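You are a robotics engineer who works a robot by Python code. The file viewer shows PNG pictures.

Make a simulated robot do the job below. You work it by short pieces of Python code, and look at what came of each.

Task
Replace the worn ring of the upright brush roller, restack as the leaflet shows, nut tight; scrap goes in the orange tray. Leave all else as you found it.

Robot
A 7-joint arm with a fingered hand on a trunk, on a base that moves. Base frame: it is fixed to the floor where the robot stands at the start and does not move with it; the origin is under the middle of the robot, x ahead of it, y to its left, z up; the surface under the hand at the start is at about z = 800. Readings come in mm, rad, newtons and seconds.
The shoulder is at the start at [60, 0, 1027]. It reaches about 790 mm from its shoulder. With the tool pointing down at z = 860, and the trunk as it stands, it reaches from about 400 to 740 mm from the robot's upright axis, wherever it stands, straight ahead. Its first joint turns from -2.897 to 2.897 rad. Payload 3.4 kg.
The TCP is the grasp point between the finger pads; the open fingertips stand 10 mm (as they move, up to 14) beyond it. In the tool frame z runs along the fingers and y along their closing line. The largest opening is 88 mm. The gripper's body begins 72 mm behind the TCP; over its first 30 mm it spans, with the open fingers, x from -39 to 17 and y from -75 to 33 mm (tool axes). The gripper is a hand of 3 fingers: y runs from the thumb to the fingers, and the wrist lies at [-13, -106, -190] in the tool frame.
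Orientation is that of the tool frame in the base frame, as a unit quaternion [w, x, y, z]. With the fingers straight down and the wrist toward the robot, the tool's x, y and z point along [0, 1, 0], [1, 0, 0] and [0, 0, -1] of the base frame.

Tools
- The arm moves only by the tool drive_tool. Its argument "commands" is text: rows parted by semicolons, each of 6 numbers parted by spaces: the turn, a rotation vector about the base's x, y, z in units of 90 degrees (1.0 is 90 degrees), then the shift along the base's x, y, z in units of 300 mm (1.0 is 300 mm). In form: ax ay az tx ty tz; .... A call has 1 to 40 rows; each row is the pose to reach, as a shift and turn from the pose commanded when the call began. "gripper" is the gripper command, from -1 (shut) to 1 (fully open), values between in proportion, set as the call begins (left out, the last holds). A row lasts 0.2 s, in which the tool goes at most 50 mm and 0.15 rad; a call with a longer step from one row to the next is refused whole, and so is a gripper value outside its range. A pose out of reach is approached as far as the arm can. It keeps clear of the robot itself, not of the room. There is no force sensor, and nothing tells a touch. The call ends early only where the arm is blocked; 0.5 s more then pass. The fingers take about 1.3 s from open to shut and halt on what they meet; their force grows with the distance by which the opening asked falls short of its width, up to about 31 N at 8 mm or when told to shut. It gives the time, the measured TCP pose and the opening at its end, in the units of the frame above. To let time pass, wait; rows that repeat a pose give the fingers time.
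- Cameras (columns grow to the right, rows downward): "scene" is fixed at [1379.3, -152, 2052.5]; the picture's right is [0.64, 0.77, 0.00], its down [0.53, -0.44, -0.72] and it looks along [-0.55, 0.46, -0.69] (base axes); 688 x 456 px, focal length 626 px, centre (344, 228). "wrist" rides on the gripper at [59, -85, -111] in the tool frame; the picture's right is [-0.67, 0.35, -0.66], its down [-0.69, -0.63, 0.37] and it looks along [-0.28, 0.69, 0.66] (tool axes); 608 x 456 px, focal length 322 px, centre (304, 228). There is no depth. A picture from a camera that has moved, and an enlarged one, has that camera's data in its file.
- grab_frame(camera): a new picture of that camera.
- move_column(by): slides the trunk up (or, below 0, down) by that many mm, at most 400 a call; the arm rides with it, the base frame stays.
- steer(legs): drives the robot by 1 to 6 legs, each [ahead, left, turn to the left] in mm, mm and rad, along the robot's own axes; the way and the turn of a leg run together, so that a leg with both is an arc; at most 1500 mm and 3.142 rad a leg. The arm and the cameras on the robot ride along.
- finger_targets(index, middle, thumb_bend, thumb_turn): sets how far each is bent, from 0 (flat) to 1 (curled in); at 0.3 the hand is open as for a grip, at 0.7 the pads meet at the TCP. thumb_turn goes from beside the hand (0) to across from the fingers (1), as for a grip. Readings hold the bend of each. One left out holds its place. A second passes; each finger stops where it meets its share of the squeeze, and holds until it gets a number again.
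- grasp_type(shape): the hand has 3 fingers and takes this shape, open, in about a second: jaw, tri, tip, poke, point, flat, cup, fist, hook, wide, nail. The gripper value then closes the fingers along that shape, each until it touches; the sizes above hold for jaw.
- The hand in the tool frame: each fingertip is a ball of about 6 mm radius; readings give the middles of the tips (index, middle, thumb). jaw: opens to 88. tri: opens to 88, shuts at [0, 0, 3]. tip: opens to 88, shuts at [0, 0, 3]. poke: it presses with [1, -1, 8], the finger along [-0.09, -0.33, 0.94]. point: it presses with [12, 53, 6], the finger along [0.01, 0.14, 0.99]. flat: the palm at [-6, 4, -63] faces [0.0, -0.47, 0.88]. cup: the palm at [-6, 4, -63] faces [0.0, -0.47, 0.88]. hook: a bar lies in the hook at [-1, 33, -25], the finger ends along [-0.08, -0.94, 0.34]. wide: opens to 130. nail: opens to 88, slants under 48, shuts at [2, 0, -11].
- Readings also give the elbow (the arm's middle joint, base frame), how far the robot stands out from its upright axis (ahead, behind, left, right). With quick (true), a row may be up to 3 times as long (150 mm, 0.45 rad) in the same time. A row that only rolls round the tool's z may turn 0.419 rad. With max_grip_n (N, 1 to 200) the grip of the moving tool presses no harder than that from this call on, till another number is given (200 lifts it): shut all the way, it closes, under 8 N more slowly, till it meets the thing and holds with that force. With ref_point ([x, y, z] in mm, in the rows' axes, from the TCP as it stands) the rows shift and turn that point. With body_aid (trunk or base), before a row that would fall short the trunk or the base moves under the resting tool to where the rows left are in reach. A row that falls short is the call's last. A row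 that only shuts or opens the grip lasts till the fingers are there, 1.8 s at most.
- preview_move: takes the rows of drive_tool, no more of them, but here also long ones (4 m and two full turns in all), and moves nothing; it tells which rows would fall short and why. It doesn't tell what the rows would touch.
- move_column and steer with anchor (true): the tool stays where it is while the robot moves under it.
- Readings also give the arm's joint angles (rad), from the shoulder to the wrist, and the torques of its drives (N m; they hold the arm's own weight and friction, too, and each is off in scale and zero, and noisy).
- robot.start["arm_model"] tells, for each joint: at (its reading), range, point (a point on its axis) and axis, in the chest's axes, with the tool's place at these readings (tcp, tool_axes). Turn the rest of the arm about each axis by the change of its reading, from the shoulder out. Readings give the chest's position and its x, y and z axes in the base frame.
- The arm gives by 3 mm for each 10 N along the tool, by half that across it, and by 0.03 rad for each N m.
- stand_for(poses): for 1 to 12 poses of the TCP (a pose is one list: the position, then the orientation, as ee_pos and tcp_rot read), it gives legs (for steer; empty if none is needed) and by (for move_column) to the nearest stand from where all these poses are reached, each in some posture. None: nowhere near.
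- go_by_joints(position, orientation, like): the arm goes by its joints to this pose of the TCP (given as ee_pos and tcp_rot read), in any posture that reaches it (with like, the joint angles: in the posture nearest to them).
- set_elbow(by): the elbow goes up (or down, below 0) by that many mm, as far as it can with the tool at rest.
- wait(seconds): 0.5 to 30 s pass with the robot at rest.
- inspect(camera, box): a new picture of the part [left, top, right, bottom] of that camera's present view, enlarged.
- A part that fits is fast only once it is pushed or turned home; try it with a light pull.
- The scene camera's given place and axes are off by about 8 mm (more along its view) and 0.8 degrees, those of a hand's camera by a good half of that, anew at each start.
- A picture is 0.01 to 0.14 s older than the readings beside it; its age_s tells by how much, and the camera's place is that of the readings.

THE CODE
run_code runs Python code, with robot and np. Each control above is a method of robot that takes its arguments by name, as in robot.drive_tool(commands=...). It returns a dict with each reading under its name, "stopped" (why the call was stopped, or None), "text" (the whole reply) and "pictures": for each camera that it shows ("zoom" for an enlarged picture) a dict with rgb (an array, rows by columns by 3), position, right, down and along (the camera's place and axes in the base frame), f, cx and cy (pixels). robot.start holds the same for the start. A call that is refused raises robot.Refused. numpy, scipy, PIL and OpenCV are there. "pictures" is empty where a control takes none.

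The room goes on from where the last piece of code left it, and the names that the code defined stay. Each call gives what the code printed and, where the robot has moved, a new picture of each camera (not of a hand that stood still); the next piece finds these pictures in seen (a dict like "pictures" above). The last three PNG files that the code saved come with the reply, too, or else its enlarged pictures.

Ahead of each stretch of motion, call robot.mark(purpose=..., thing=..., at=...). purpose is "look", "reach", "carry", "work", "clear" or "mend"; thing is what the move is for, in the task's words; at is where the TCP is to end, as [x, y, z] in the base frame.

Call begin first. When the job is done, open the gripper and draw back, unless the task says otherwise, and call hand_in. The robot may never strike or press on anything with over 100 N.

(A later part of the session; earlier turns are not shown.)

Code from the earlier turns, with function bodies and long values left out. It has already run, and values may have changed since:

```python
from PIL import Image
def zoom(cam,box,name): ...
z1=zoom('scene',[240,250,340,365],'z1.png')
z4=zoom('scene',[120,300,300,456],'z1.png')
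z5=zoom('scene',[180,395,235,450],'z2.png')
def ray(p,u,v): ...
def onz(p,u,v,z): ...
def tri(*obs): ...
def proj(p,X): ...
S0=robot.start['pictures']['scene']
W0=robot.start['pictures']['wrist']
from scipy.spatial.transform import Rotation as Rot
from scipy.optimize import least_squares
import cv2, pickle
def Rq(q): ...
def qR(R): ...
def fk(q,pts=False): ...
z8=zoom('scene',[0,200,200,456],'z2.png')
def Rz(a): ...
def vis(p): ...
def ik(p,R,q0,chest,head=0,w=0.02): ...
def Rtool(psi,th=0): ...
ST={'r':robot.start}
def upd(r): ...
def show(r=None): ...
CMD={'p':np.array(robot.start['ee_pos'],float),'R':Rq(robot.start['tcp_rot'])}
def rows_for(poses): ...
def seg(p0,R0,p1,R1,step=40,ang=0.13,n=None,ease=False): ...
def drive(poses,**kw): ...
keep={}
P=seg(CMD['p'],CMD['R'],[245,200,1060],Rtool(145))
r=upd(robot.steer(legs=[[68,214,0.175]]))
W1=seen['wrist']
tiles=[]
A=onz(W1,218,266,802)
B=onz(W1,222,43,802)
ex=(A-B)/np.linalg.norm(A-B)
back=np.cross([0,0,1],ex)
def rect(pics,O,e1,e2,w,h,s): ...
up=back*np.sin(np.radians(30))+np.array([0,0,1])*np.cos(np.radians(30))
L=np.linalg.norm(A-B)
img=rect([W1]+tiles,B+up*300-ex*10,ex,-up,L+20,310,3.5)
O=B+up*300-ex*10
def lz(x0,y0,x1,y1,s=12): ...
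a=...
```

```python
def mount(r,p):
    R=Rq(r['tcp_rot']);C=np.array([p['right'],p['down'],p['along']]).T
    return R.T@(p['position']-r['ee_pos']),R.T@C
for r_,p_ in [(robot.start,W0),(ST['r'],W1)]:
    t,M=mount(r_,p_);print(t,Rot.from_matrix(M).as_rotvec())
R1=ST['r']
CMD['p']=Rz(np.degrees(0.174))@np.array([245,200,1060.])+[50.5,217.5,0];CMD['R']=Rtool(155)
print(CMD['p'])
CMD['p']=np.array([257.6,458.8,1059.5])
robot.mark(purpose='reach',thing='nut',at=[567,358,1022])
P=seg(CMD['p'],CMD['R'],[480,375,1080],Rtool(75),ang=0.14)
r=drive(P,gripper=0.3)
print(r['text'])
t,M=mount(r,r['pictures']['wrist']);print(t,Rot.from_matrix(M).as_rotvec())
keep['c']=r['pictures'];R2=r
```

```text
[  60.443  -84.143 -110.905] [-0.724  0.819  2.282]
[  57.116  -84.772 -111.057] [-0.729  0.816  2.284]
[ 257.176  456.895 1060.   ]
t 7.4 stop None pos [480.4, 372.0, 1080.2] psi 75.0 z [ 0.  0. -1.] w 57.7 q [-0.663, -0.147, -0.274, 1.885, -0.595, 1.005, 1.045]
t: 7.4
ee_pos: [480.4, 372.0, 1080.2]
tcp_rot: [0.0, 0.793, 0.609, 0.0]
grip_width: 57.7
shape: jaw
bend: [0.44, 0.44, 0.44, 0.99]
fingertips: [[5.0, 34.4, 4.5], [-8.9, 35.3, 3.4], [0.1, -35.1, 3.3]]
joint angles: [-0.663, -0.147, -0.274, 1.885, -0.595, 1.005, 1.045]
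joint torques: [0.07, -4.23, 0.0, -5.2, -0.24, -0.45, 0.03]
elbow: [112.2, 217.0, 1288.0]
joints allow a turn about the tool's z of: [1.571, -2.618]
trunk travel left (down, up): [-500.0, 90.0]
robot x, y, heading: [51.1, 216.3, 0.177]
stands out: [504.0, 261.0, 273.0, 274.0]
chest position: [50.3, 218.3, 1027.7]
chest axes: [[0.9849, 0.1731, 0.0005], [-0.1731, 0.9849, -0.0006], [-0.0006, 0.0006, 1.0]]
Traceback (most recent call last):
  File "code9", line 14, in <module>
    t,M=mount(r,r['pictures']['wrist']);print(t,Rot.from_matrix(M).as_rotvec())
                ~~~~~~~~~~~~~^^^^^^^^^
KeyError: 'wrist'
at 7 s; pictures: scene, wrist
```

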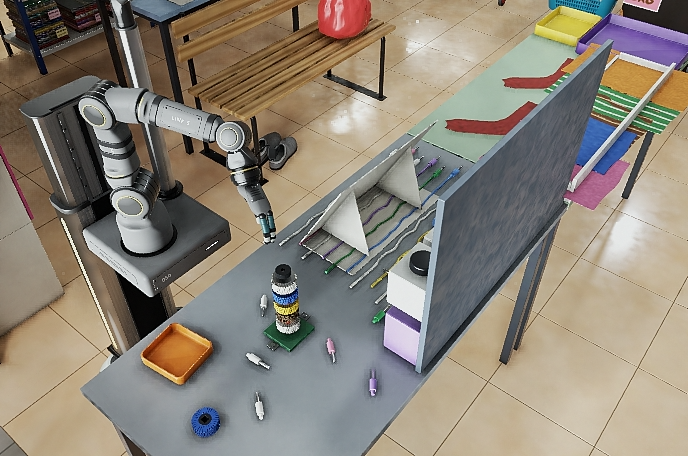

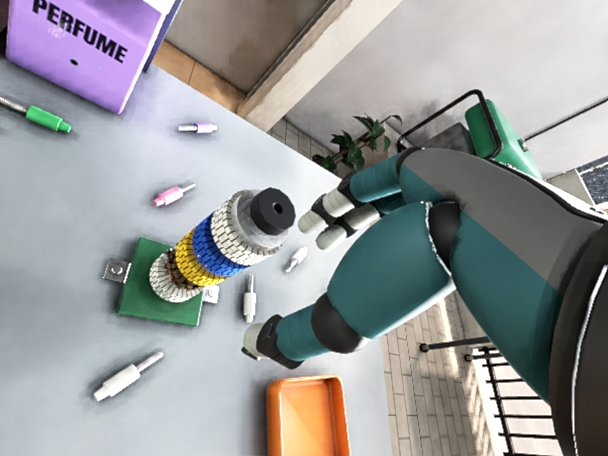

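```python
R2=ST['r'];keep['c']=dict(seen);W2=seen['wrist']
t,M=mount(R2,W2);print(t,Rot.from_matrix(M).as_rotvec())
g=robot.grab_frame(camera='wrist');print(g.keys());print(g['text']);print(g['pictures']['wrist']['position'],W2['position'])
def fkw(r):
    t,M=fk(r['joint angles']);C=np.array(r['chest axes']).T
    return C@t+r['chest position'],C@M
for r_,p_ in [(robot.start,W0),(R1,W1),(R2,W2)]:
    t,M=fkw(r_);print('fk',t,'ee',r_['ee_pos'],'cam in fk',M.T@(p_['position']-t),Rot.from_matrix(M.T@np.array([p_['right'],p_['down'],p_['along']]).T).as_rotvec())
keep['c_top']=zoom('wrist',[215,175,355,280],'z1.png')
keep['c_low']=zoom('wrist',[95,220,235,335],'z2.png')
keep['c_th']=zoom('wrist',[225,240,345,380],'z3.png')
```

```text
[  59.546  -83.596 -109.3  ] [-0.723  0.82   2.281]
dict_keys(['stopped', 'text', 'taken', 'pictures'])
taken
[ 415.   451.1 1189.5] [ 415.   451.1 1189.5]
fk [ 314.665  284.503 1034.871] ee [313.9, 285.3, 1034.0] cam in fk [  61.264  -85.169 -109.822] [-0.726  0.822  2.282]
fk [ 258.727  456.408 1061.698] ee [257.2, 458.2, 1060.3] cam in fk [  59.17   -83.647 -109.8  ] [-0.727  0.815  2.285]
fk [ 481.976  370.659 1080.963] ee [480.4, 372.0, 1080.2] cam in fk [  60.578  -85.645 -108.322] [-0.725  0.819  2.278]
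at 7 s; pictures: z1.png, z2.png, z3.png
```

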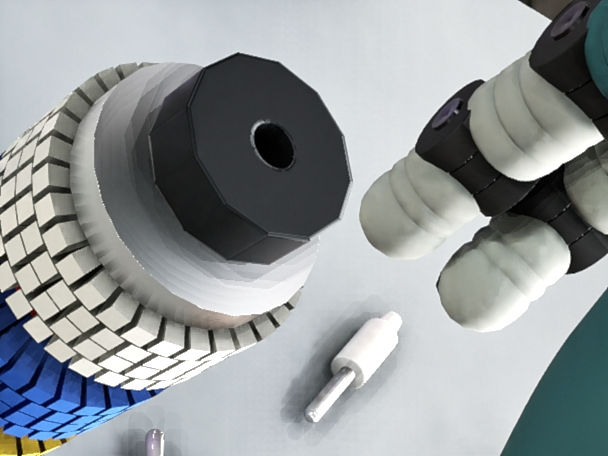

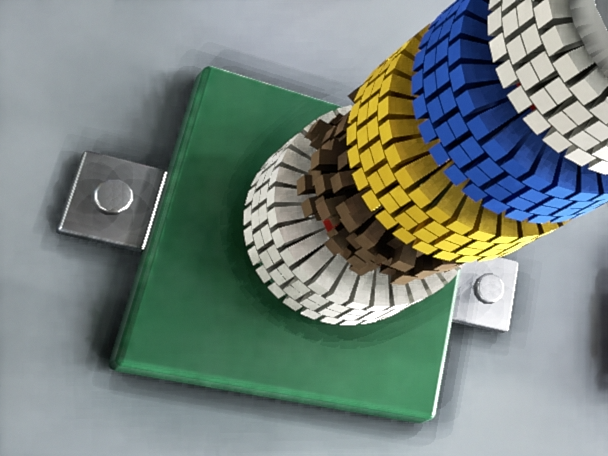

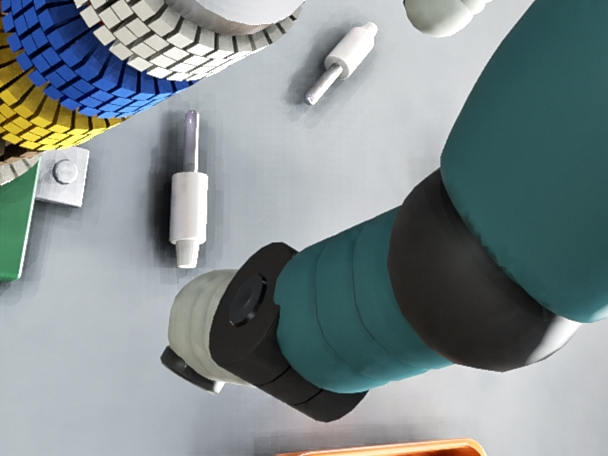

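```python
MT=np.array([59.0,-84.7,-110.7]);MR=Rot.from_rotvec([-0.7253,0.8183,2.2823]).as_matrix()
VIEWS={};OBS=[];TIPOBS=[]
def camR(p): 
    return Rot.from_matrix(np.array([p['right'],p['down'],p['along']]).T).as_matrix()
def addview(name,r,p):
    Re=Rq(r['tcp_rot']);Rc=camR(p)@MR.T
    R=Rot.from_matrix([Re,Rc]).mean().as_matrix()
    t=0.5*(np.array(r['ee_pos'])+p['position']-R@MT)
    VIEWS[name]=(t,R)
def nrm(p,u,v): return np.array([(u-p['cx'])/p['f'],(v-p['cy'])/p['f']])
def ob(view,pt,p,u,v,s=1.5): OBS.append((view,pt,nrm(p,u,v),s/p['f']))
def tipob(X,p,u,v,s=0.5): TIPOBS.append((np.array(X,float),nrm(p,u,v),s))
addview('0',robot.start,W0);addview('b',R1,W1);addview('c',R2,W2)
k=keep
ob('0','nut',k['w_top'],404,103);ob('c','nut',k['c_top'],273,145);ob('S','nut',z1,316,78)
ob('0','sL',k['w_low'],174,116);ob('c','sL',k['c_low'],113,195);ob('b','sL',k['b_roller'],110,309);ob('S','sL',z1,401,260)
ob('0','sR',k['w_low'],455,334);ob('c','sR',k['c_low'],489,287);ob('S','sR',z1,276,376)
ob('0','tL1',k['w_low'],126,124);ob('c','tL1',k['c_low'],58,231);ob('b','tL1',k['b_roller'],84,291)
ob('0','tL2',k['w_low'],160,83);ob('c','tL2',k['c_low'],83,152);ob('b','tL2',k['b_roller'],119,285);ob('S','tL2',z1,425,263)
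ob('0','tR1',k['w_low'],460,376);ob('c','tR1',k['c_low'],509,330);ob('S','tR1',z1,252,379)
ob('0','tR2',k['w_low'],481,333);ob('c','tR2',k['c_low'],517,263);ob('S','tR2',z1,281,396)
ob('b','dot',k['b_roller'],345,59);ob('c','dot',W2,74,62,0.7)
tipob(R2['fingertips'][0],k['c_top'],406,213);tipob(R2['fingertips'][1],k['c_top'],484,286)
CAL={'t':MT.copy(),'R':MR.copy(),'St':S0['position'].copy(),'SR':camR(S0),'views':{},'pts':{}}
def bundle(extra=None,verbose=True):
    vs=list(VIEWS);ps=sorted({o[1] for o in OBS})
    def cams(x):
        mt=MT+x[:3];mR=MR@Rot.from_rotvec(x[3:6]/1000).as_matrix()
        C={'S':(S0['position']+x[6:9],camR(S0)@Rot.from_rotvec(x[9:12]/1000).as_matrix())};T={}
        for i,v in enumerate(vs):
            d=x[12+6*i:18+6*i];t,R=VIEWS[v];R=Rot.from_rotvec(d[3:]/1000).as_matrix()@R;t=t+d[:3]
            C[v]=(t+R@mt,R@mR);T[v]=(t,R)
        return C,mt,mR,T
    n0=12+6*len(vs);x0=np.zeros(n0+3*len(ps));C=cams(x0)[0]
    for j,pn in enumerate(ps):
        A=np.eye(3)*1e-7;b=np.array([560,350,900.])*1e-7
        for v,pt,uv,s in OBS:
            if pt==pn:
                d=C[v][1]@np.r_[uv,1];d/=np.linalg.norm(d);M=np.eye(3)-np.outer(d,d);A=A+M;b=b+M@C[v][0]
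        x0[n0+3*j:n0+3*j+3]=np.linalg.solve(A,b)
    sig=np.r_[[3]*3,[6]*3,[8]*3,[12]*3,([.7]*3+[2]*3)*len(vs)]
    def f(x):
        C,mt,mR,T=cams(x);P={pn:x[n0+3*j:n0+3*j+3] for j,pn in enumerate(ps)};res=[]
        for v,pt,uv,s in OBS:
            d=C[v][1].T@(P[pt]-C[v][0]);res+=list((d[:2]/d[2]-uv)/s)
        for X,uv,s in TIPOBS:
            d=mR.T@(X-mt);res+=list((d[:2]/d[2]-uv)*d[2]/s)
        if extra: res+=list(extra(P,T))
        return np.r_[res,x[:n0]/sig]
    s=least_squares(f,x0,loss='soft_l1',f_scale=2);x=s.x
    C,mt,mR,T=cams(x);cov=np.linalg.pinv(s.jac.T@s.jac);sd=np.sqrt(np.diag(cov))
    CAL.update(t=mt,R=mR,St=C['S'][0],SR=C['S'][1],views=T,pts={pn:x[n0+3*j:n0+3*j+3] for j,pn in enumerate(ps)})
    if verbose:
        print('mount',x[:6].round(1),'sd',sd[:6].round(1),'scene',x[6:12].round(1),'cost',round(s.cost,1))
        for j,pn in enumerate(ps): print(pn,x[n0+3*j:n0+3*j+3].round(1),sd[n0+3*j:n0+3*j+3].round(1))
        for i,v in enumerate(vs): print('view',v,x[12+6*i:18+6*i].round(1))
        r=f(x)
        for i,o in enumerate(OBS):
            if np.abs(r[2*i:2*i+2]).max()>2: print('big',o[0],o[1],r[2*i:2*i+2].round(1))
        print('tips',r[2*len(OBS):2*len(OBS)+2*len(TIPOBS)].round(1))
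def ex1(P,T):
    m=(P['sL']+P['sR'])/2
    return [(P['nut'][0]-m[0])/.4,(P['nut'][1]-m[1])/.4,(P['sL'][2]-P['sR'][2])/.2,(P['tL1'][2]-P['tR1'][2])/.2,(P['tL2'][2]-P['tR2'][2])/.2,(P['tL1'][2]-P['tL2'][2])/.2]
bundle(ex1)
for X in R2['fingertips']:
    d=MR.T@(np.array(X)-MT);p=k['c_top'];print(p['cx']+p['f']*d[0]/d[2],p['cy']+p['f']*d[1]/d[2],6*p['f']/d[2])
print(np.linalg.norm(CAL['pts']['sL']-CAL['pts']['sR']))
```

```text
mount [-2.9 -4.4  1.2 -4.4  1.2 -0.2] sd [0.8 1.5 1.  3.6 3.3 2.9] scene [ 1.1  3.7 -2.1  7.3  1.3  1.9] cost 8.3
dot [732. 568. 845.] [5.1 2.5 4.7]
nut [ 562.2  360.4 1020.8] [1.6 1.1 1.5]
sL [551.2 416.6 802.6] [1.7 1.1 2.4]
sR [573.3 304.4 802.6] [1.6 1.3 2.4]
tL1 [537.2 423.5 799.6] [1.7 1.1 2.3]
tL2 [560.2 428.2 799.7] [1.8 1.2 2.3]
tR1 [563.8 292.4 799.6] [1.6 1.3 2.3]
tR2 [586.3 297.4 799.7] [1.7 1.4 2.3]
view 0 [-0.2 -0.1  0.2  0.   0.1  0.3]
view b [ 0.  -0.   0.1 -0.1 -0.2  0.3]
view c [ 0.1  0.1 -0.3  0.1 -0.2 -0.7]
tips [-0.3  0.9  0.3 -0.7]
403.88416471951115 264.7553785311468 48.20425384949593
484.8140026958851 331.3253195719285 47.160235155304974
187.35573466286226 793.6611662513874 66.37444120420727
114.3329937074005
at 7 s; pictures: none, as the robot has not moved
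```

```python
def cc(p,view=None,T=None):
    "picture with calibrated camera pose"
    q=dict(p)
    if view=='S': t,R=CAL['St'],CAL['SR']
    else:
        tt,RR=T if T is not None else CAL['views'].get(view,VIEWS[view]);t=tt+RR@CAL['t'];R=RR@CAL['R']
    q.update(position=t,right=R[:,0],down=R[:,1],along=R[:,2]);return q
def circ(c,r,n=90,R=np.eye(3)):
    a=np.linspace(0,2*np.pi,n+1);return np.array(c)+(R@np.array([r*np.cos(a),r*np.sin(a),0*a])).T
def over(p,curves,s=2,dots=False):
    im=cv2.resize(p['rgb'],None,fx=s,fy=s,interpolation=cv2.INTER_CUBIC)
    cols=[(255,0,255),(0,255,0),(0,255,255),(255,128,0)]
    for i,c in enumerate(curves):
        uv=np.array([proj(p,x) for x in c])*s-0.5
        if dots:
            for a in uv: cv2.circle(im,tuple((a*16).astype(int)),20,cols[i%4],-1,cv2.LINE_AA,4)
        else: cv2.polylines(im,[(uv*16).astype(np.int32)],False,cols[i%4],1,cv2.LINE_AA,4)
    return im
def save(im,n): Image.fromarray(im).save(n)
AX=np.array([562.2,360.4])
def oncyl(p,u,v,r,ax=None):
    ax=AX if ax is None else ax
    o,d=ray(p,u,v);a=d[:2]@d[:2];b=2*d[:2]@(o[:2]-ax);c=(o[:2]-ax)@(o[:2]-ax)-r*r
    return o+d*(-b-np.sqrt(max(0,b*b-4*a*c)))/(2*a)
pt=cc(k['w_top'],'0');pm=cc(k['w_mid'],'0');pl=cc(k['w_low'],'0');pc=cc(k['c_top'],'c')
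for u,v in [(240,53),(281,61),(319,93),(344,135),(353,181),(340,220),(308,239),(265,233),(223,202),(195,153),(189,104),(206,69)]:
    x=onz(pc,u,v,1020.8);print((x[:2]-AX).round(1),np.linalg.norm(x[:2]-AX).round(1),np.degrees(np.arctan2(*(x[:2]-AX)[::-1])).round(1))
zs=[(1020.8,18),(1006.8,18),(1006.8,25),(998.8,25),(998.8,29)]
z=998.8
for i in range(5):
    zs+=[(z-24,29)];z-=36;zs+=[(z,29)]
cur=[circ([*AX,z],r) for z,r in zs]
save(over(pt,cur,dots=True),'z1.png');save(over(pm,cur,dots=True),'z2.png');save(over(pc,cur[:7],dots=True),'z3.png')
```

```text
[13.7 11.2] 17.6 39.2
[18.  3.] 18.3 9.5
[17.  -6.3] 18.1 -20.2
[ 11.9 -13.6] 18.1 -48.7
[  3.7 -17.7] 18.1 -78.1
[ -5.8 -16.9] 17.9 -108.9
[-13.4 -11.5] 17.7 -139.5
[-17.4  -3.1] 17.7 -169.9
[-16.7   6. ] 17.7 160.2
[-11.2  13.4] 17.5 129.8
[-3.  17.2] 17.4 99.8
[ 5.8 16.3] 17.3 70.3
at 7 s; pictures: z1.png, z2.png, z3.png
```

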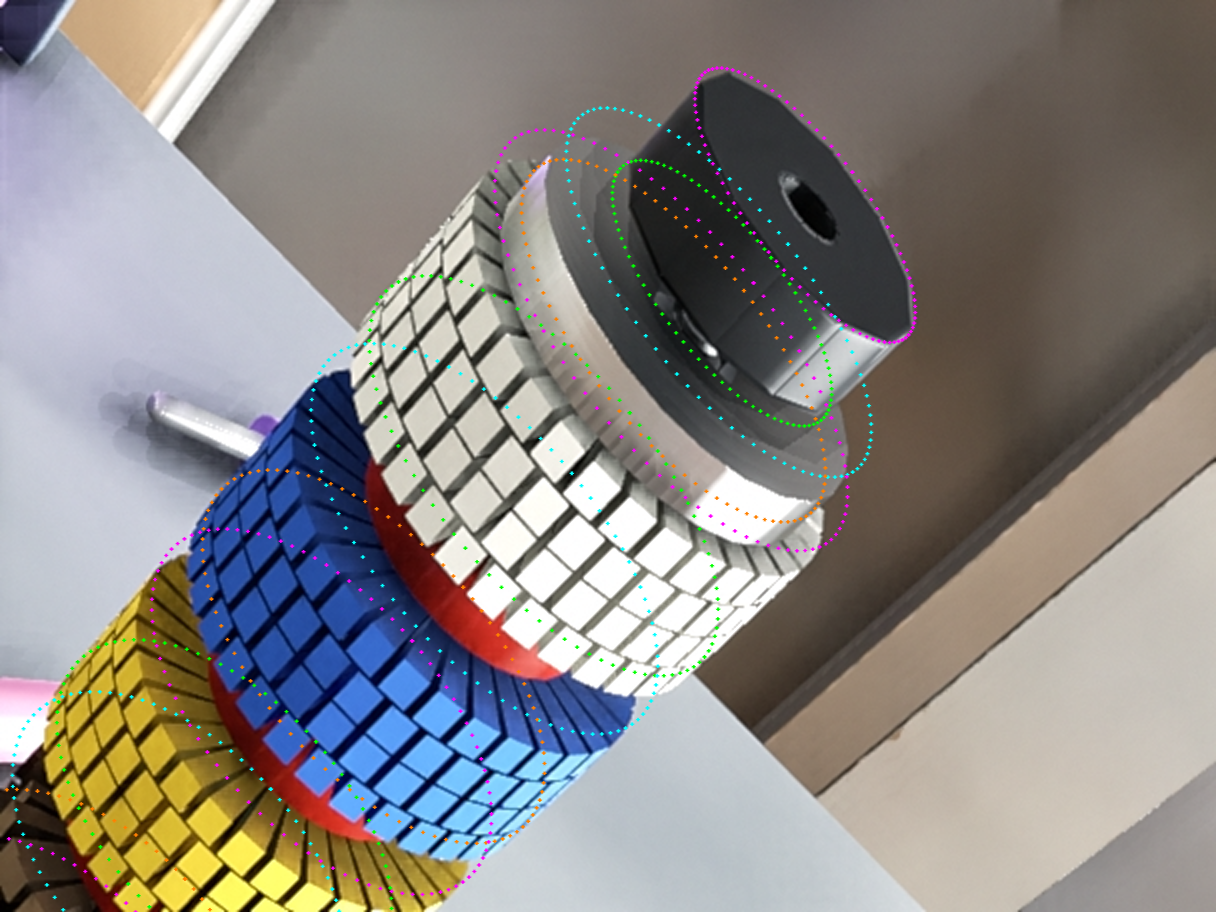

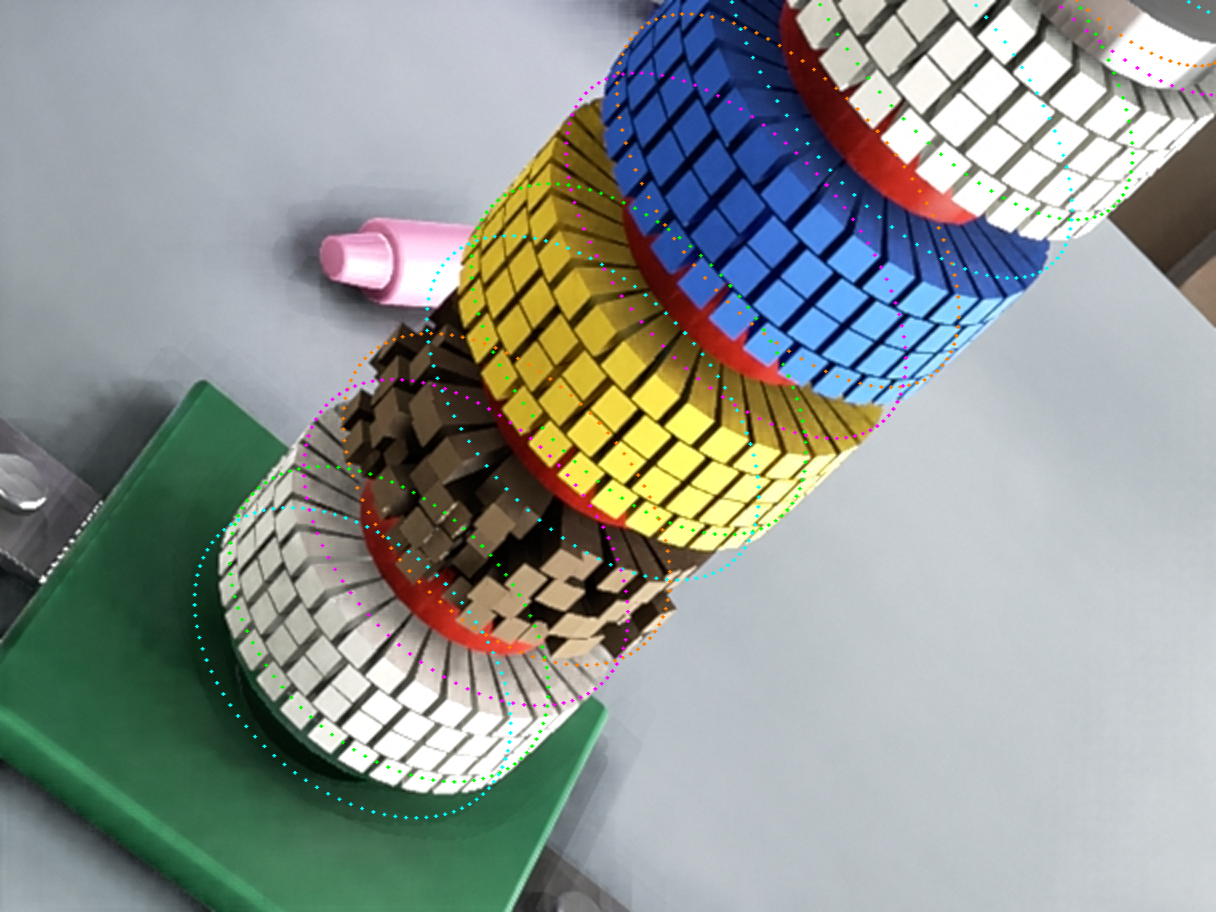

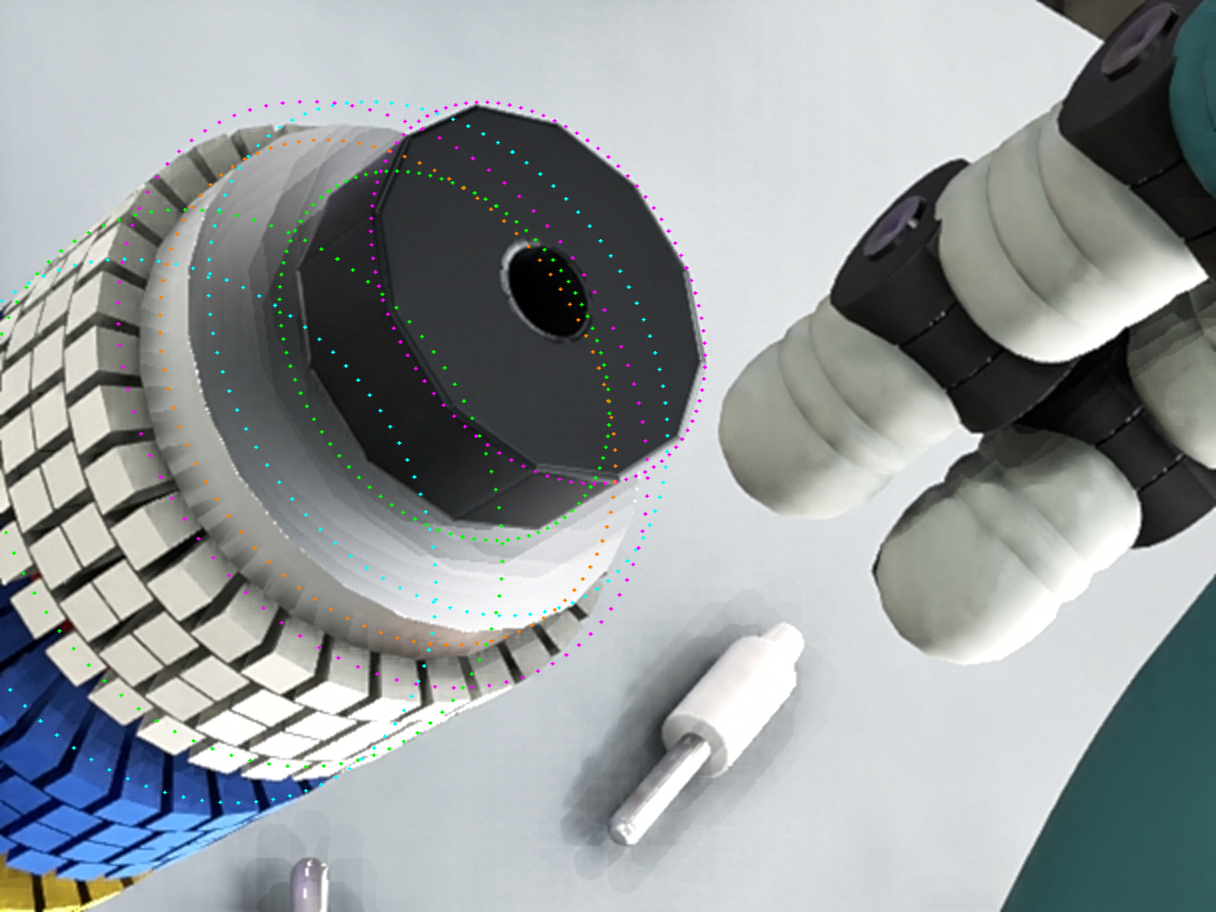

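```python
def hz(p,pts,r): return [round(oncyl(p,u/2,v/2,r)[2],1) for u,v in pts]
print('nut bottom',hz(pt,[(772,394),(715,345),(660,280)],17.6),hz(pc,[(455,519),(365,456),(310,365)],17.8))
print('washer top',hz(pt,[(720,463),(620,375),(560,290)],25),hz(pc,[(300,563),(215,445),(400,620)],25))
print('washer bot',hz(pt,[(690,500),(590,405),(530,320)],25),hz(pc,[(260,592),(175,480),(360,645)],25))
print('white top',hz(pt,[(597,466),(552,421),(648,516)],29))
print('white bot',hz(pt,[(455,580),(490,615),(415,535)],29))
print('blue top',hz(pm,[(812,228),(770,198),(858,256)],29))
print('blue bot',hz(pm,[(730,335),(695,305),(765,362)],29))
print('yel top',hz(pm,[(655,375),(700,411),(615,345)],29))
print('yel bot',hz(pm,[(575,488),(608,512),(540,458)],29))
print('worn top',hz(pm,[(500,500),(560,552)],26),'bot',hz(pm,[(425,580),(510,640)],26))
print('sp bots',hz(pt,[(470,650),(420,598)],18),hz(pm,[(720,350),(670,305)],18),hz(pm,[(545,490)],18),hz(pm,[(430,618),(470,642)],18))
print('w1 top',hz(pm,[(380,660),(340,620),(425,695)],29))
print('w1 bot',hz(pm,[(320,745),(290,718),(355,768)],29))
sz=zoom('scene',[262,255,312,345],'z1.png')
ps=cc(sz,'S')
save(over(ps,[circ([*AX,z],r) for z,r in [(1020.8,18),(1001.5,25),(993.5,29)]],dots=True),'z1.png')
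```

```text
nut bottom [np.float64(1009.1), np.float64(1009.1), np.float64(1008.6)] [np.float64(1009.1), np.float64(1009.1), np.float64(1009.1)]
washer top [np.float64(1002.6), np.float64(1001.6), np.float64(1000.9)] [np.float64(1001.6), np.float64(1002.2), np.float64(1002.0)]
washer bot [np.float64(996.7), np.float64(996.5), np.float64(995.8)] [np.float64(994.8), np.float64(995.2), np.float64(995.4)]
white top [np.float64(994.2), np.float64(993.5), np.float64(994.1)]
white bot [np.float64(971.0), np.float64(971.1), np.float64(970.5)]
blue top [np.float64(955.3), np.float64(953.8), np.float64(956.6)]
blue bot [np.float64(935.3), np.float64(934.9), np.float64(935.3)]
yel top [np.float64(922.6), np.float64(922.8), np.float64(921.1)]
yel bot [np.float64(899.3), np.float64(899.3), np.float64(898.9)]
worn top [np.float64(886.1), np.float64(885.6)] bot [np.float64(865.2), np.float64(865.1)]
sp bots [np.float64(959.0), np.float64(959.4)] [np.float64(924.7), np.float64(924.4)] [np.float64(886.7)] [np.float64(852.9), np.float64(852.8)]
w1 top [np.float64(849.8), np.float64(849.6), np.float64(849.4)]
w1 bot [np.float64(827.3), np.float64(827.4), np.float64(827.2)]
at 7 s; pictures: z1.png
```

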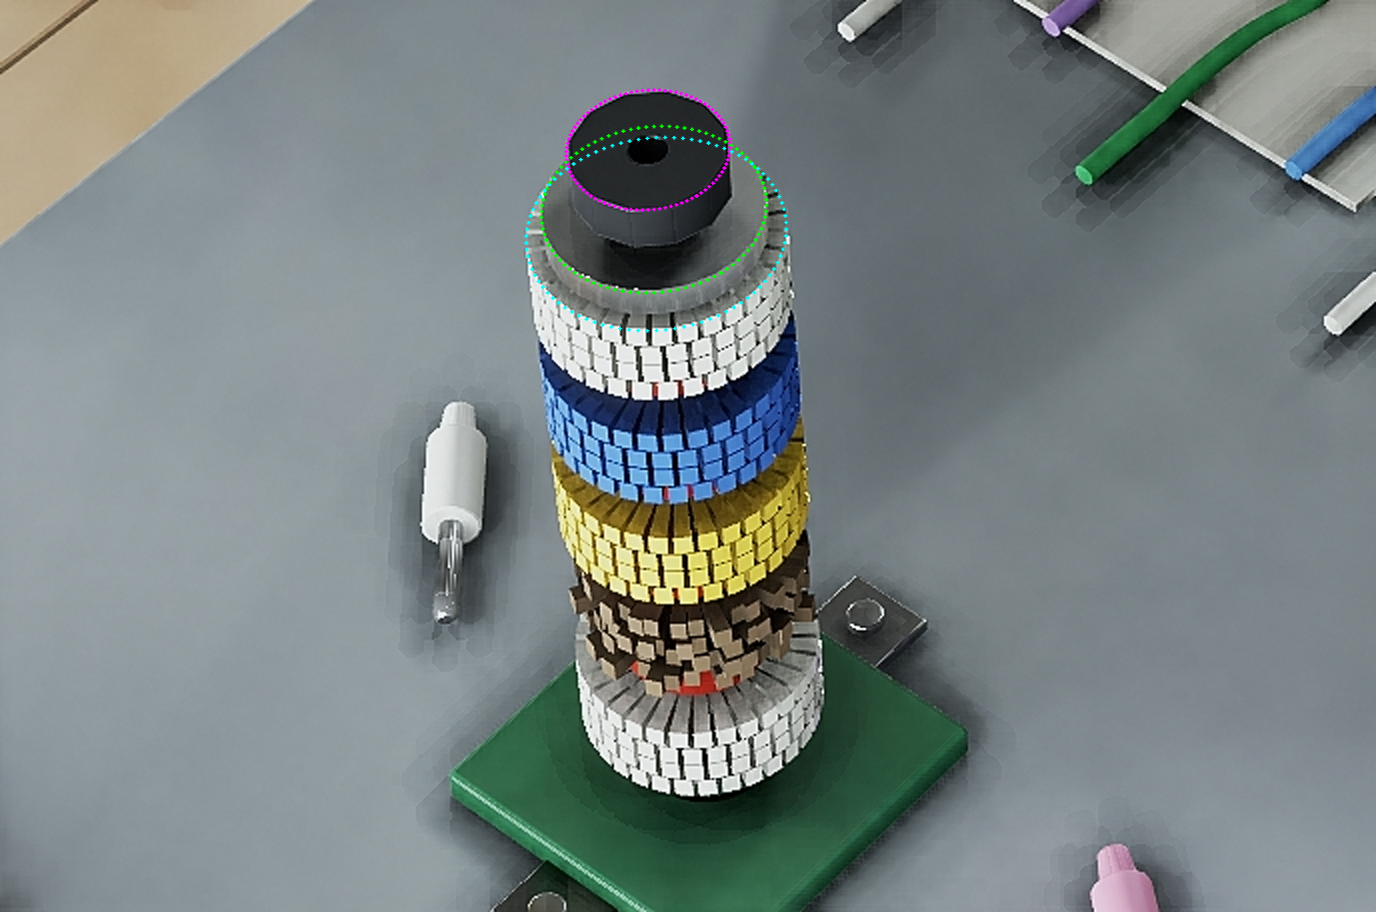

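```python
def spline(keys,step=35,ang=0.13,slow_end=None,slow_start=None):
    "keys: list of (p,R); rounded polyline from the commanded pose, resampled into rows"
    K=[(CMD['p'],CMD['R'])]+[(np.array(p,float),R) for p,R in keys]
    D=[]
    for (p0,R0),(p1,R1_) in zip(K[:-1],K[1:]):
        D+=seg(p0,R0,p1,R1_,step=1.0,ang=0.004)
    D=[K[0]]+D
    P=np.array([d[0] for d in D]);dl=np.linalg.norm(np.diff(P,axis=0),axis=1)
    da=np.array([np.linalg.norm(Rot.from_matrix(b[1]@a[1].T).as_rotvec()) for a,b in zip(D[:-1],D[1:])])
    s=np.cumsum(dl);st=np.full(len(dl),float(step))
    if slow_end: st=np.minimum(st,slow_end[1]+np.maximum(0,s[-1]-s-slow_end[0])*0.6)
    if slow_start: st=np.minimum(st,slow_start[1]+np.maximum(0,s-slow_start[0])*0.6)
    c=np.r_[0,np.cumsum(np.maximum(dl/st,da/ang))];n=max(1,int(np.ceil(c[-1]-1e-6)))
    idx=[min(len(D)-1,int(np.searchsorted(c,c[-1]*i/n-1e-9))) for i in range(1,n+1)];idx[-1]=len(D)-1
    return [D[i] for i in idx]
LOG=[]
def snap(name):
    r=ST['r'];p=robot.grab_frame(camera='wrist')['pictures']['wrist'];addview(name,r,p);keep[name]=p
    t,R=VIEWS[name];e=t-CMD['p'];er=Rot.from_matrix(R@CMD['R'].T).as_rotvec()*1000
    LOG.append((name,e,er));print('view',name,'meas-cmd',e.round(1),er.round(1),'tips',r['fingertips'])
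    return p
def zat(name,X,half,fn=None,cam='wrist'):
    "enlarged picture round the point X (half width in mm), calibrated"
    base=cc(keep[name],name) if cam=='wrist' else cc(S0,'S')
    u,v=proj(base,X);z=(np.array(X)-base['position'])@base['along'];h=half*base['f']/z
    H,W=base['rgb'].shape[:2];hx=h*W/H
    u=min(max(u,hx),W-hx);v=min(max(v,h),H-h)
    p=robot.inspect(camera=cam,box=[int(max(0,u-hx)),int(max(0,v-h)),int(min(W,u+hx)),int(min(H,v+h))])['pictures']['zoom']
    if fn: save(p['rgb'],fn)
    return cc(p,name if cam=='wrist' else 'S')
CMD['p']=np.array([480.2,372.6,1080.0])
robot.mark(purpose='reach',thing='nut',at=[562,360,1020])
P=spline([([555,361.5,1052],Rtool(16)),([*AX,1040],Rtool(10)),([*AX,1019.5],Rtool(10))],slow_end=(10,8))
print(len(P));r=drive(P)
snap('d')
k['d_top']=zat('d',[*AX,1015],38,'z1.png')
k['d_low']=zat('d',[*AX,805],75,'z2.png')
k['d_s']=zat('d',[*AX,1015],60,'z3.png',cam='scene')
```

```text
12
t 10.7 stop None pos [564.9, 361.0, 1020.4] psi 10.0 z [ 0.006  0.003 -1.   ] w 57.7 q [-0.541, 0.597, -0.335, 1.152, -0.436, 1.585, 1.848]
view d meas-cmd [2.8 1.4 0.6] [ 2.5 -4.6 -2.5] tips [[5.0, 34.4, 4.5], [-8.9, 35.3, 3.4], [0.1, -35.1, 3.3]]
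at 11 s; pictures: scene, wrist, z1.png, z2.png, z3.png
```

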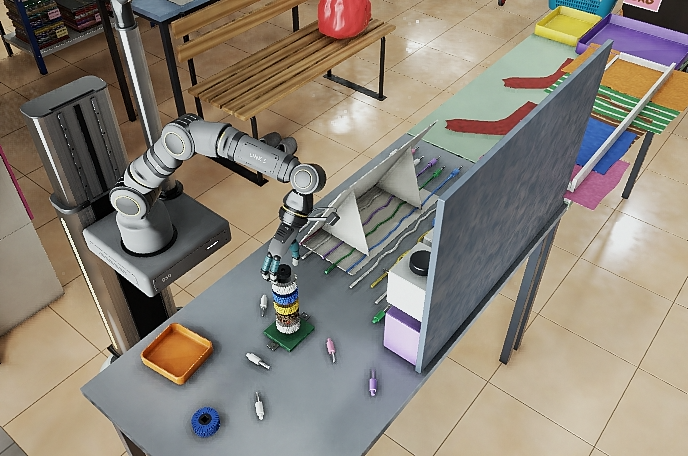

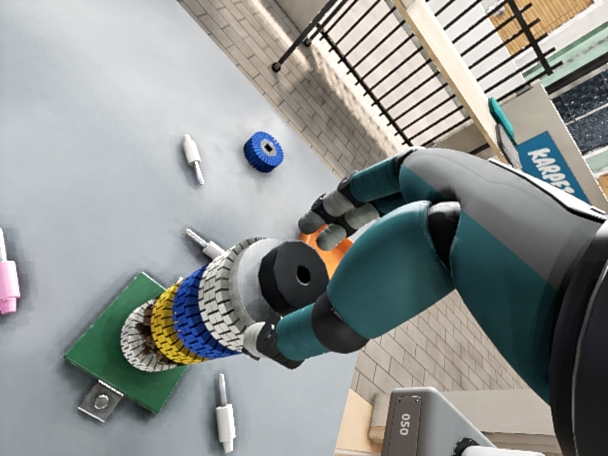

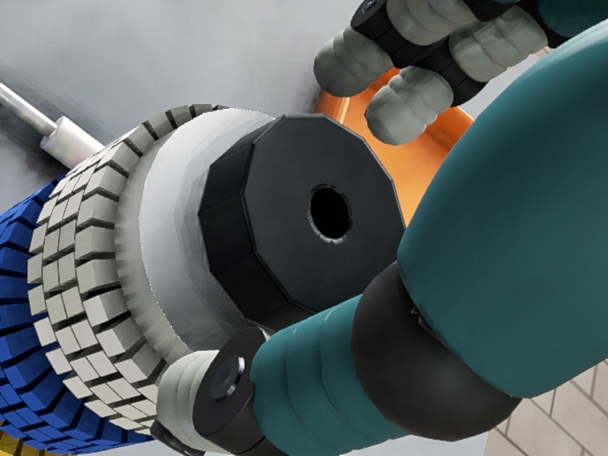

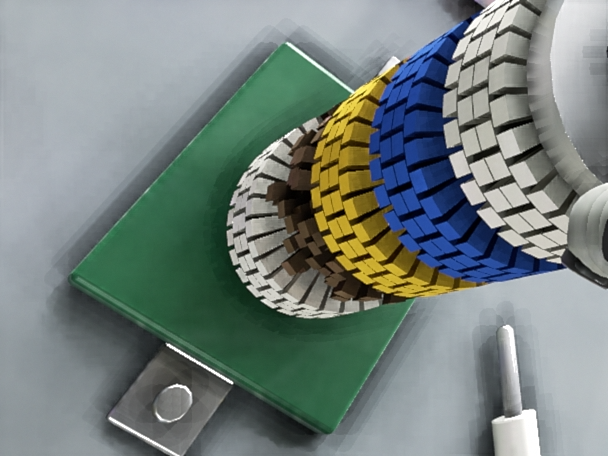

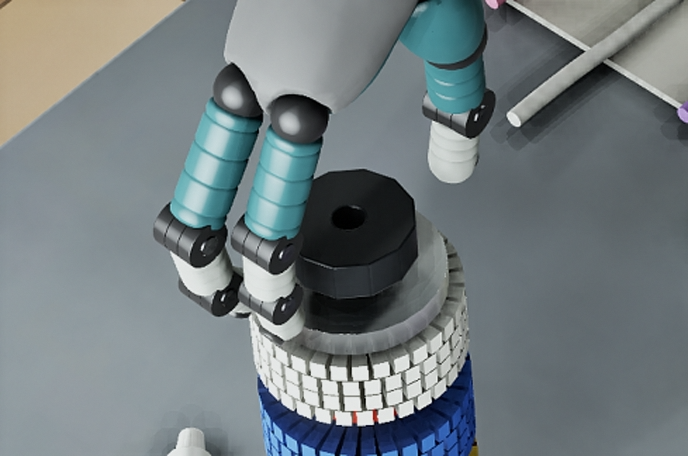

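```python
ob('d','nut',k['d_top'],330,213);ob('d','sL',k['d_low'],174,402);ob('d','tL2',k['d_low'],109,419);ob('S','nut',k['d_s'],348,216)
tipob(ST['r']['fingertips'][0],k['d_top'],341,70);tipob(ST['r']['fingertips'][1],k['d_top'],394,118)
bundle(ex1)
t,R=CAL['views']['d'];print('tcp',t,'nut in tool',R.T@(CAL['pts']['nut']-t))
for X in ST['r']['fingertips']: print(proj(cc(k['d_s'],'S'),t+R@np.array(X)))
k['d_new']=zoom('wrist',[230,125,298,178],'z1.png')
k['s_new']=z5
k['d_pl']=zoom('wrist',[160,120,260,270],'z2.png')
```

```text
mount [-2.6 -4.4  0.8 -5.4  2.4  1.1] sd [0.7 1.2 0.8 2.9 2.9 2.6] scene [ 1.8  2.9 -3.   7.8  1.4  3.2] cost 10.9
dot [732.7 567.3 845.6] [4.3 2.3 4.1]
nut [ 562.6  359.9 1021.2] [0.7 0.8 0.9]
sL [551.7 416.  803. ] [0.8 0.9 1.4]
sR [573.6 303.8 802.9] [0.8 0.9 1.4]
tL1 [537.7 423.  799.9] [0.9 0.9 1.3]
tL2 [560.8 427.8 799.9] [0.8 0.9 1.3]
tR1 [564.2 291.8 799.9] [0.8 0.9 1.4]
tR2 [586.6 296.7 800. ] [0.9 1.  1.4]
view 0 [-0.2 -0.2  0.2  0.1  0.2  0.1]
view b [ 0.1 -0.1  0.1 -0.2 -0.5  0.2]
view c [ 0.3 -0.2 -0.1 -0.1 -0.4 -0.8]
view d [-0.1  0.4 -0.2  0.1 -0.3 -0.1]
tips [-0.8  1.3 -0.3 -0.3  0.4  0.1  0.5 -1.4]
tcp [ 564.897  362.244 1019.892] nut in tool [-2.635  1.953 -1.37 ]
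[284.178 315.433]
[243.6   289.285]
[452.91 155.22]
at 11 s; pictures: z1.png, z2.png
```

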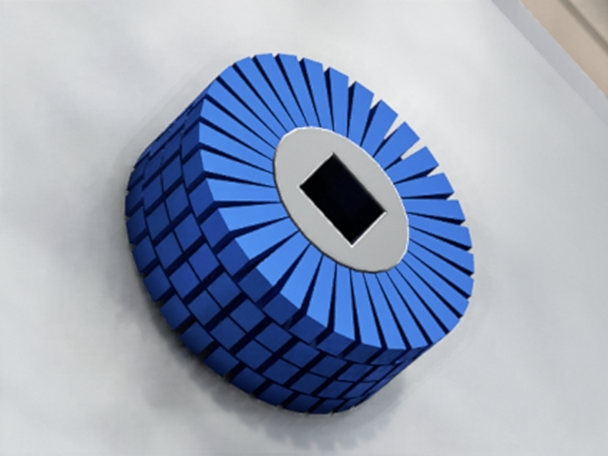

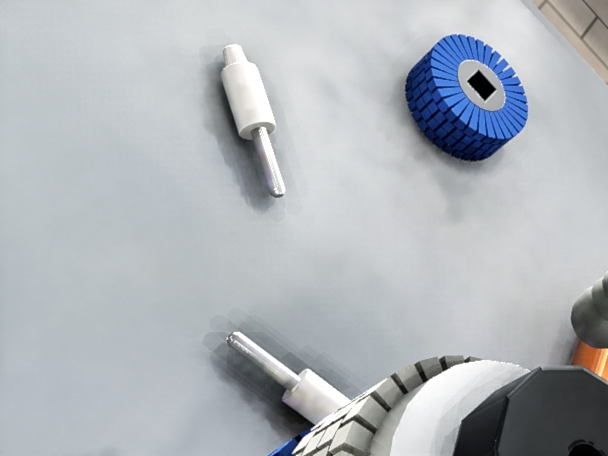

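```python
cd=[(334,152),(386,211),(352,246),(300,187)];cs=[(328,168),(361,200),(320,233),(288,203)]
a=np.array([onz(cc(k['d_new'],'d'),u,v,821) for u,v in cd]);b=np.array([onz(cc(z5,'S'),u,v,821) for u,v in cs])
def sq(a):
    c=a.mean(0);d=a-c;ang=np.degrees(np.angle(np.sum((d[:,0]+1j*d[:,1])**4))/4)
    return c.round(1),round((ang-45+45)%90-45+0,1),round((ang)%90-45,1),np.linalg.norm(a-np.roll(a,1,0),axis=1).round(1)
print(a,b,sq(a),sq(b))
ob('d','new',k['d_new'],*np.mean(cd,0));ob('S','new',z5,*np.mean(cs,0))
bundle(ex1)
def topmap(pics,z=797,x0=280,x1=900,y0=-140,y1=620,s=1.6):
    im=rect(pics,np.array([x1,y1,z]),np.array([0,-1.,0]),np.array([-1.,0,0]),y1-y0,x1-x0,s)
    for x in range(int(np.ceil(x0/100)*100),x1,100):
        cv2.line(im,(0,int((x1-x)*s)),(im.shape[1],int((x1-x)*s)),(255,255,0),1);cv2.putText(im,'x%d'%x,(2,int((x1-x)*s)-3),0,.5,(255,255,0),1)
    for y in range(int(np.ceil(y0/100)*100),y1,100):
        cv2.line(im,(int((y1-y)*s),0),(int((y1-y)*s),im.shape[0]),(255,255,0),1);cv2.putText(im,'y%d'%y,(int((y1-y)*s)+2,14),0,.5,(255,255,0),1)
    return im
save(topmap([cc(S0,'S'),cc(z8,'S'),cc(z4,'S')]),'z1.png')
```

```text
[[658.183  67.123 821.   ]
 [644.984  65.455 821.   ]
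 [643.036  78.847 821.   ]
 [655.993  80.392 821.   ]] [[643.652  76.775 821.   ]
 [657.205  78.544 821.   ]
 [658.506  65.478 821.   ]
 [645.695  63.556 821.   ]] (array([650.5,  73. , 821. ]), np.float64(7.9), np.float64(7.9), array([13.4, 13.3, 13.5, 13. ])) (array([651.3,  71.1, 821. ]), np.float64(7.6), np.float64(7.6), array([13.4, 13.7, 13.1, 13. ]))
mount [-2.6 -4.4  0.8 -5.4  2.5  1.2] sd [0.6 1.2 0.8 2.8 2.7 2.5] scene [ 2.   3.2 -3.   7.9  1.1  2.8] cost 10.9
dot [732.7 567.2 845.7] [4.3 2.2 4.1]
new [650.7  71.3 819.7] [1.3 1.5 1.8]
nut [ 562.6  359.8 1021.2] [0.7 0.8 0.9]
sL [551.7 416.  803. ] [0.8 0.9 1.3]
sR [573.6 303.8 802.9] [0.8 0.9 1.4]
tL1 [537.7 423.  799.9] [0.8 0.9 1.3]
tL2 [560.8 427.8 799.9] [0.8 0.9 1.3]
tR1 [564.2 291.8 799.9] [0.8 0.9 1.4]
tR2 [586.7 296.7 800. ] [0.9 0.9 1.4]
view 0 [-0.2 -0.2  0.2  0.1  0.2  0.1]
view b [ 0.1 -0.1  0.1 -0.2 -0.5  0.2]
view c [ 0.3 -0.2 -0.1 -0.1 -0.4 -0.7]
view d [-0.1  0.4 -0.2  0.1 -0.3 -0.2]
tips [-0.8  1.3 -0.3 -0.3  0.4  0.1  0.5 -1.4]
at 11 s; pictures: z1.png
```

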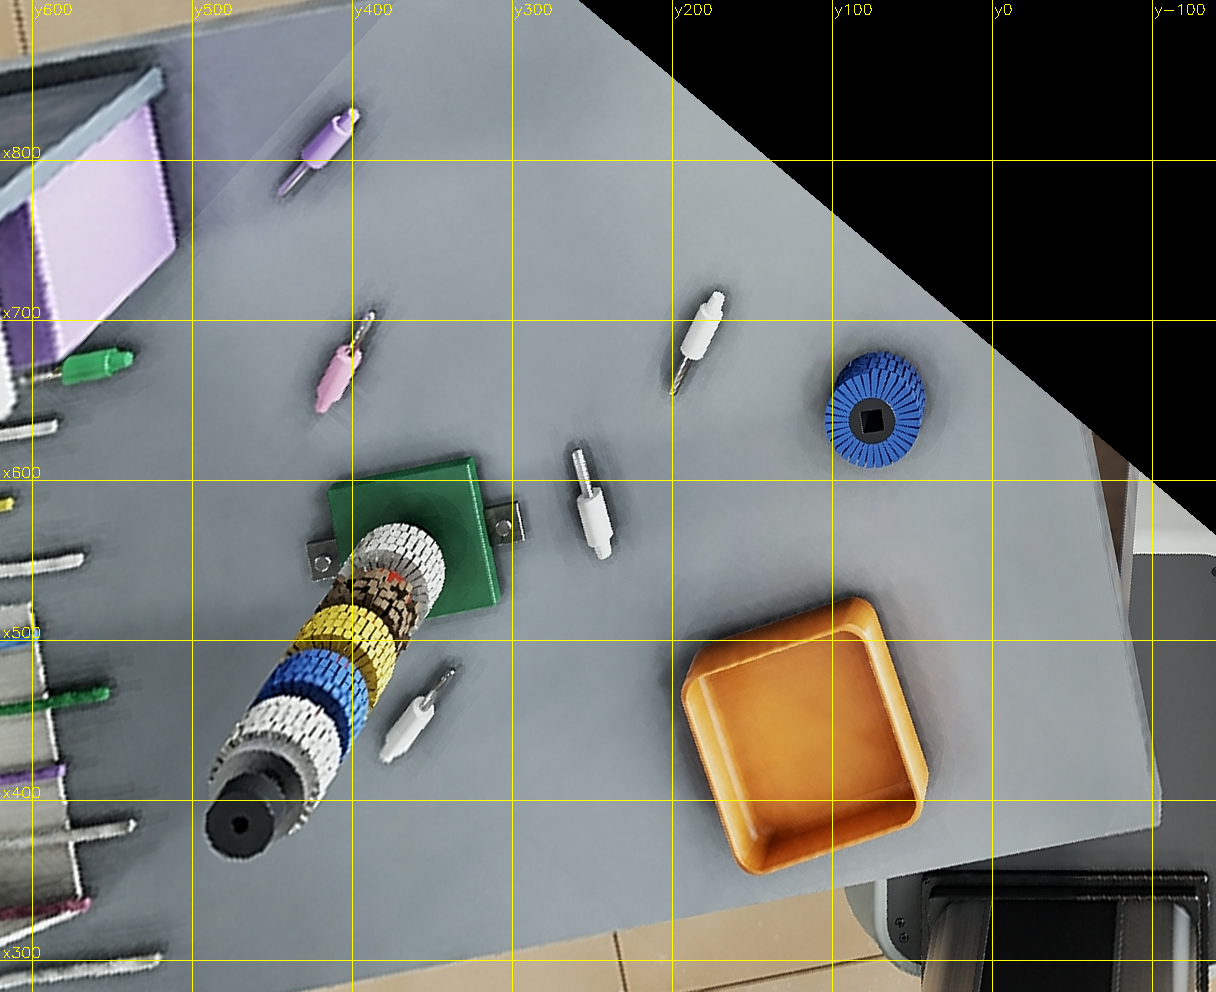

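```python
AX=CAL['pts']['nut'][:2].copy()
robot.mark(purpose='work',thing='nut',at=[563,360,1021])
p0=np.array([AX[0]-2.0,AX[1]-1.4,1019.3])
r=drive([(p0,Rtool(10))]*4,gripper=-1,max_grip_n=20)
snap('e');k['e_top']=zat('e',[*AX,1015],38,'z1.png')
print(r['text'])
```

```text
t 12.1 stop None pos [562.3, 358.5, 1022.2] psi 10.0 z [ 0.006  0.001 -1.   ] w 28.3 q [-0.541, 0.585, -0.339, 1.171, -0.44, 1.578, 1.85]
view e meas-cmd [1.6 0.2 2.3] [ 1.3 -4.7 -1.1] tips [[5.1, 18.4, 4.0], [-9.4, 18.2, 3.2], [0.1, -24.6, 2.9]]
t: 12.1
ee_pos: [562.3, 358.5, 1022.2]
tcp_rot: [0.0, 0.996, 0.087, 0.003]
grip_width: 28.3
shape: jaw
bend: [0.58, 0.59, 0.55, 1.0]
fingertips: [[5.1, 18.4, 4.0], [-9.4, 18.2, 3.2], [0.1, -24.6, 2.9]]
joint angles: [-0.541, 0.585, -0.339, 1.171, -0.44, 1.578, 1.85]
joint torques: [-0.56, -10.69, -0.79, -4.5, -0.17, -0.06, 0.0]
elbow: [244.8, 331.2, 1227.7]
joints allow a turn about the tool's z of: [0.524, -3.665]
trunk travel left (down, up): [-500.0, 90.0]
robot x, y, heading: [51.1, 216.3, 0.177]
stands out: [605.0, 261.0, 273.0, 274.0]
chest position: [51.3, 217.8, 1027.8]
chest axes: [[0.9849, 0.173, 0.0001], [-0.173, 0.9849, -0.0007], [-0.0002, 0.0007, 1.0]]
at 12 s; pictures: scene, wrist, z1.png
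```

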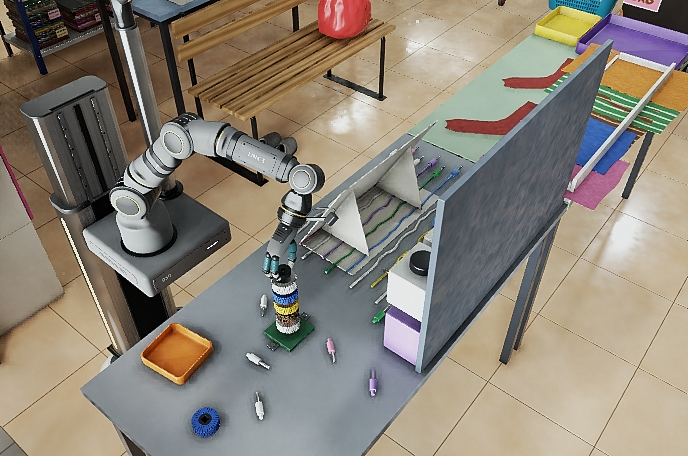

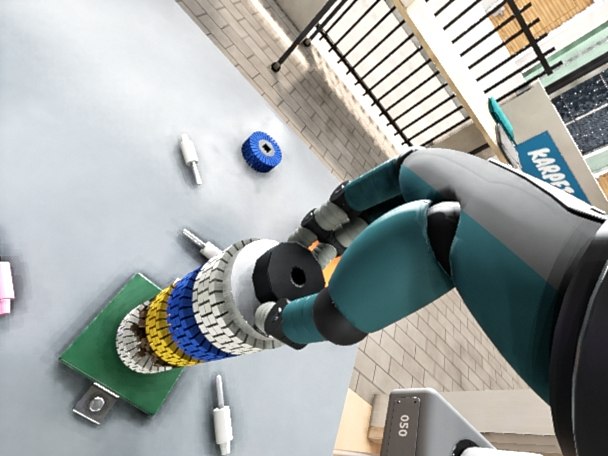

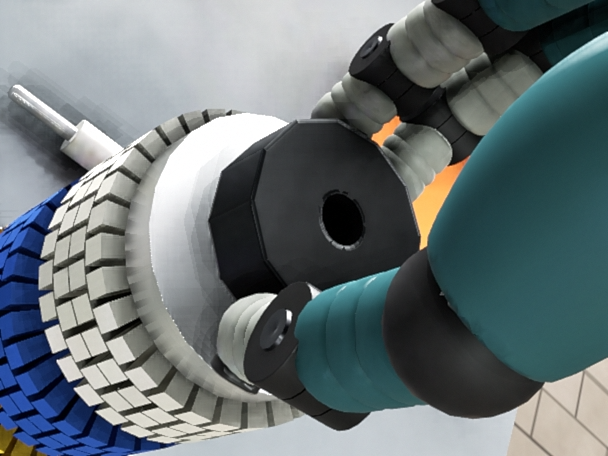

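```python
ob('e','nut',k['e_top'],342,220)
k['e_low']=zat('e',[*AX,805],75)
def track(pa,ua,va,pb,guess,h=24,s=40):
    "find in picture pb the patch of picture pa round (ua,va)"
    A=cv2.cvtColor(pa['rgb'],cv2.COLOR_RGB2GRAY);B=cv2.cvtColor(pb['rgb'],cv2.COLOR_RGB2GRAY)
    sc=pb['f']/pa['f'];M=np.array([[sc,0,h-sc*ua],[0,sc,h-sc*va]]);T=cv2.warpAffine(A,M,(2*h+1,2*h+1))
    res=cv2.matchTemplate(B,T,cv2.TM_CCOEFF_NORMED);gx,gy=int(guess[0]-h),int(guess[1]-h)
    m=np.full(res.shape,-1.,np.float32);m[max(0,gy-s):gy+s,max(0,gx-s):gx+s]=res[max(0,gy-s):gy+s,max(0,gx-s):gx+s]
    _,mx,_,loc=cv2.minMaxLoc(m);return loc[0]+h,loc[1]+h,mx
u,v,mx=track(k['d_low'],174,402,k['e_low'],proj(k['e_low'],CAL['pts']['sL']));print(u,v,mx);ob('e','sL',k['e_low'],u,v)
bundle(ex1,False)
t,R=CAL['views']['e'];AX=CAL['pts']['nut'][:2].copy();print('tcp',t,'nut in tool',R.T@(CAL['pts']['nut']-t),AX)
def stroke(psi0,psi1,z0,z1,b0=(0,0),b1=(0,0),off=(0,0),da=9.0):
    n=int(np.ceil(abs(psi1-psi0)/da));out=[]
    for s in np.arange(1,n+1)/n:
        R=Rtool(psi0+(psi1-psi0)*s);b=np.array(b0)*(1-s)+np.array(b1)*s
        out.append((np.r_[AX-b,z0+(z1-z0)*s]-R@np.r_[off,0],R))
    return out
P=stroke(10,190,1019.6,1020.8,b0=(1.6,0.2),b1=(0,0),off=(-0.5,-1.0))
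print(robot.preview_move(commands=rows_for(P))['text'])
r=drive(P)
snap('f');k['f_top']=zat('f',[*AX,1015],38,'z1.png');k['f_low']=zat('f',[*AX,805],75,'z2.png');k['f_s']=zat('f',[*AX,1015],45,'z3.png',cam='scene')
print(r['joint torques'])
```

```text
177 406 0.9419746398925781
tcp [ 562.912  359.249 1021.085] nut in tool [-0.769 -0.785 -0.818] [562.015 359.888]
would fall short: row 20 (row 20: joint 6 at its end (1 is at the shoulder); short by 0.0 mm and 2.618 rad; another posture of the arm reaches the last pose; with body_aid the robot looks for a place from which the rows are in reach)
fingertips at the last pose, as now bent (base frame): [[554.0, 378.0, 1018.0], [568.0, 380.0, 1018.0], [567.0, 336.0, 1019.0]]
t 16.7 stop None pos [560.0, 361.1, 1021.4] psi -169.8 z [-0.002 -0.002 -1.   ] w 24.5 q [0.162, 0.583, 0.084, 1.145, 0.595, 1.501, -1.731]
view f meas-cmd [-1.2  0.2  0.8] [-3.6  0.7  2.1] tips [[5.0, 17.6, 3.3], [-8.8, 18.0, 3.7], [2.5, -22.1, 2.2]]
[1.68, -12.05, -0.36, -7.32, 0.57, -1.96, -0.27]
at 17 s; pictures: scene, wrist, z1.png, z2.png, z3.png
```

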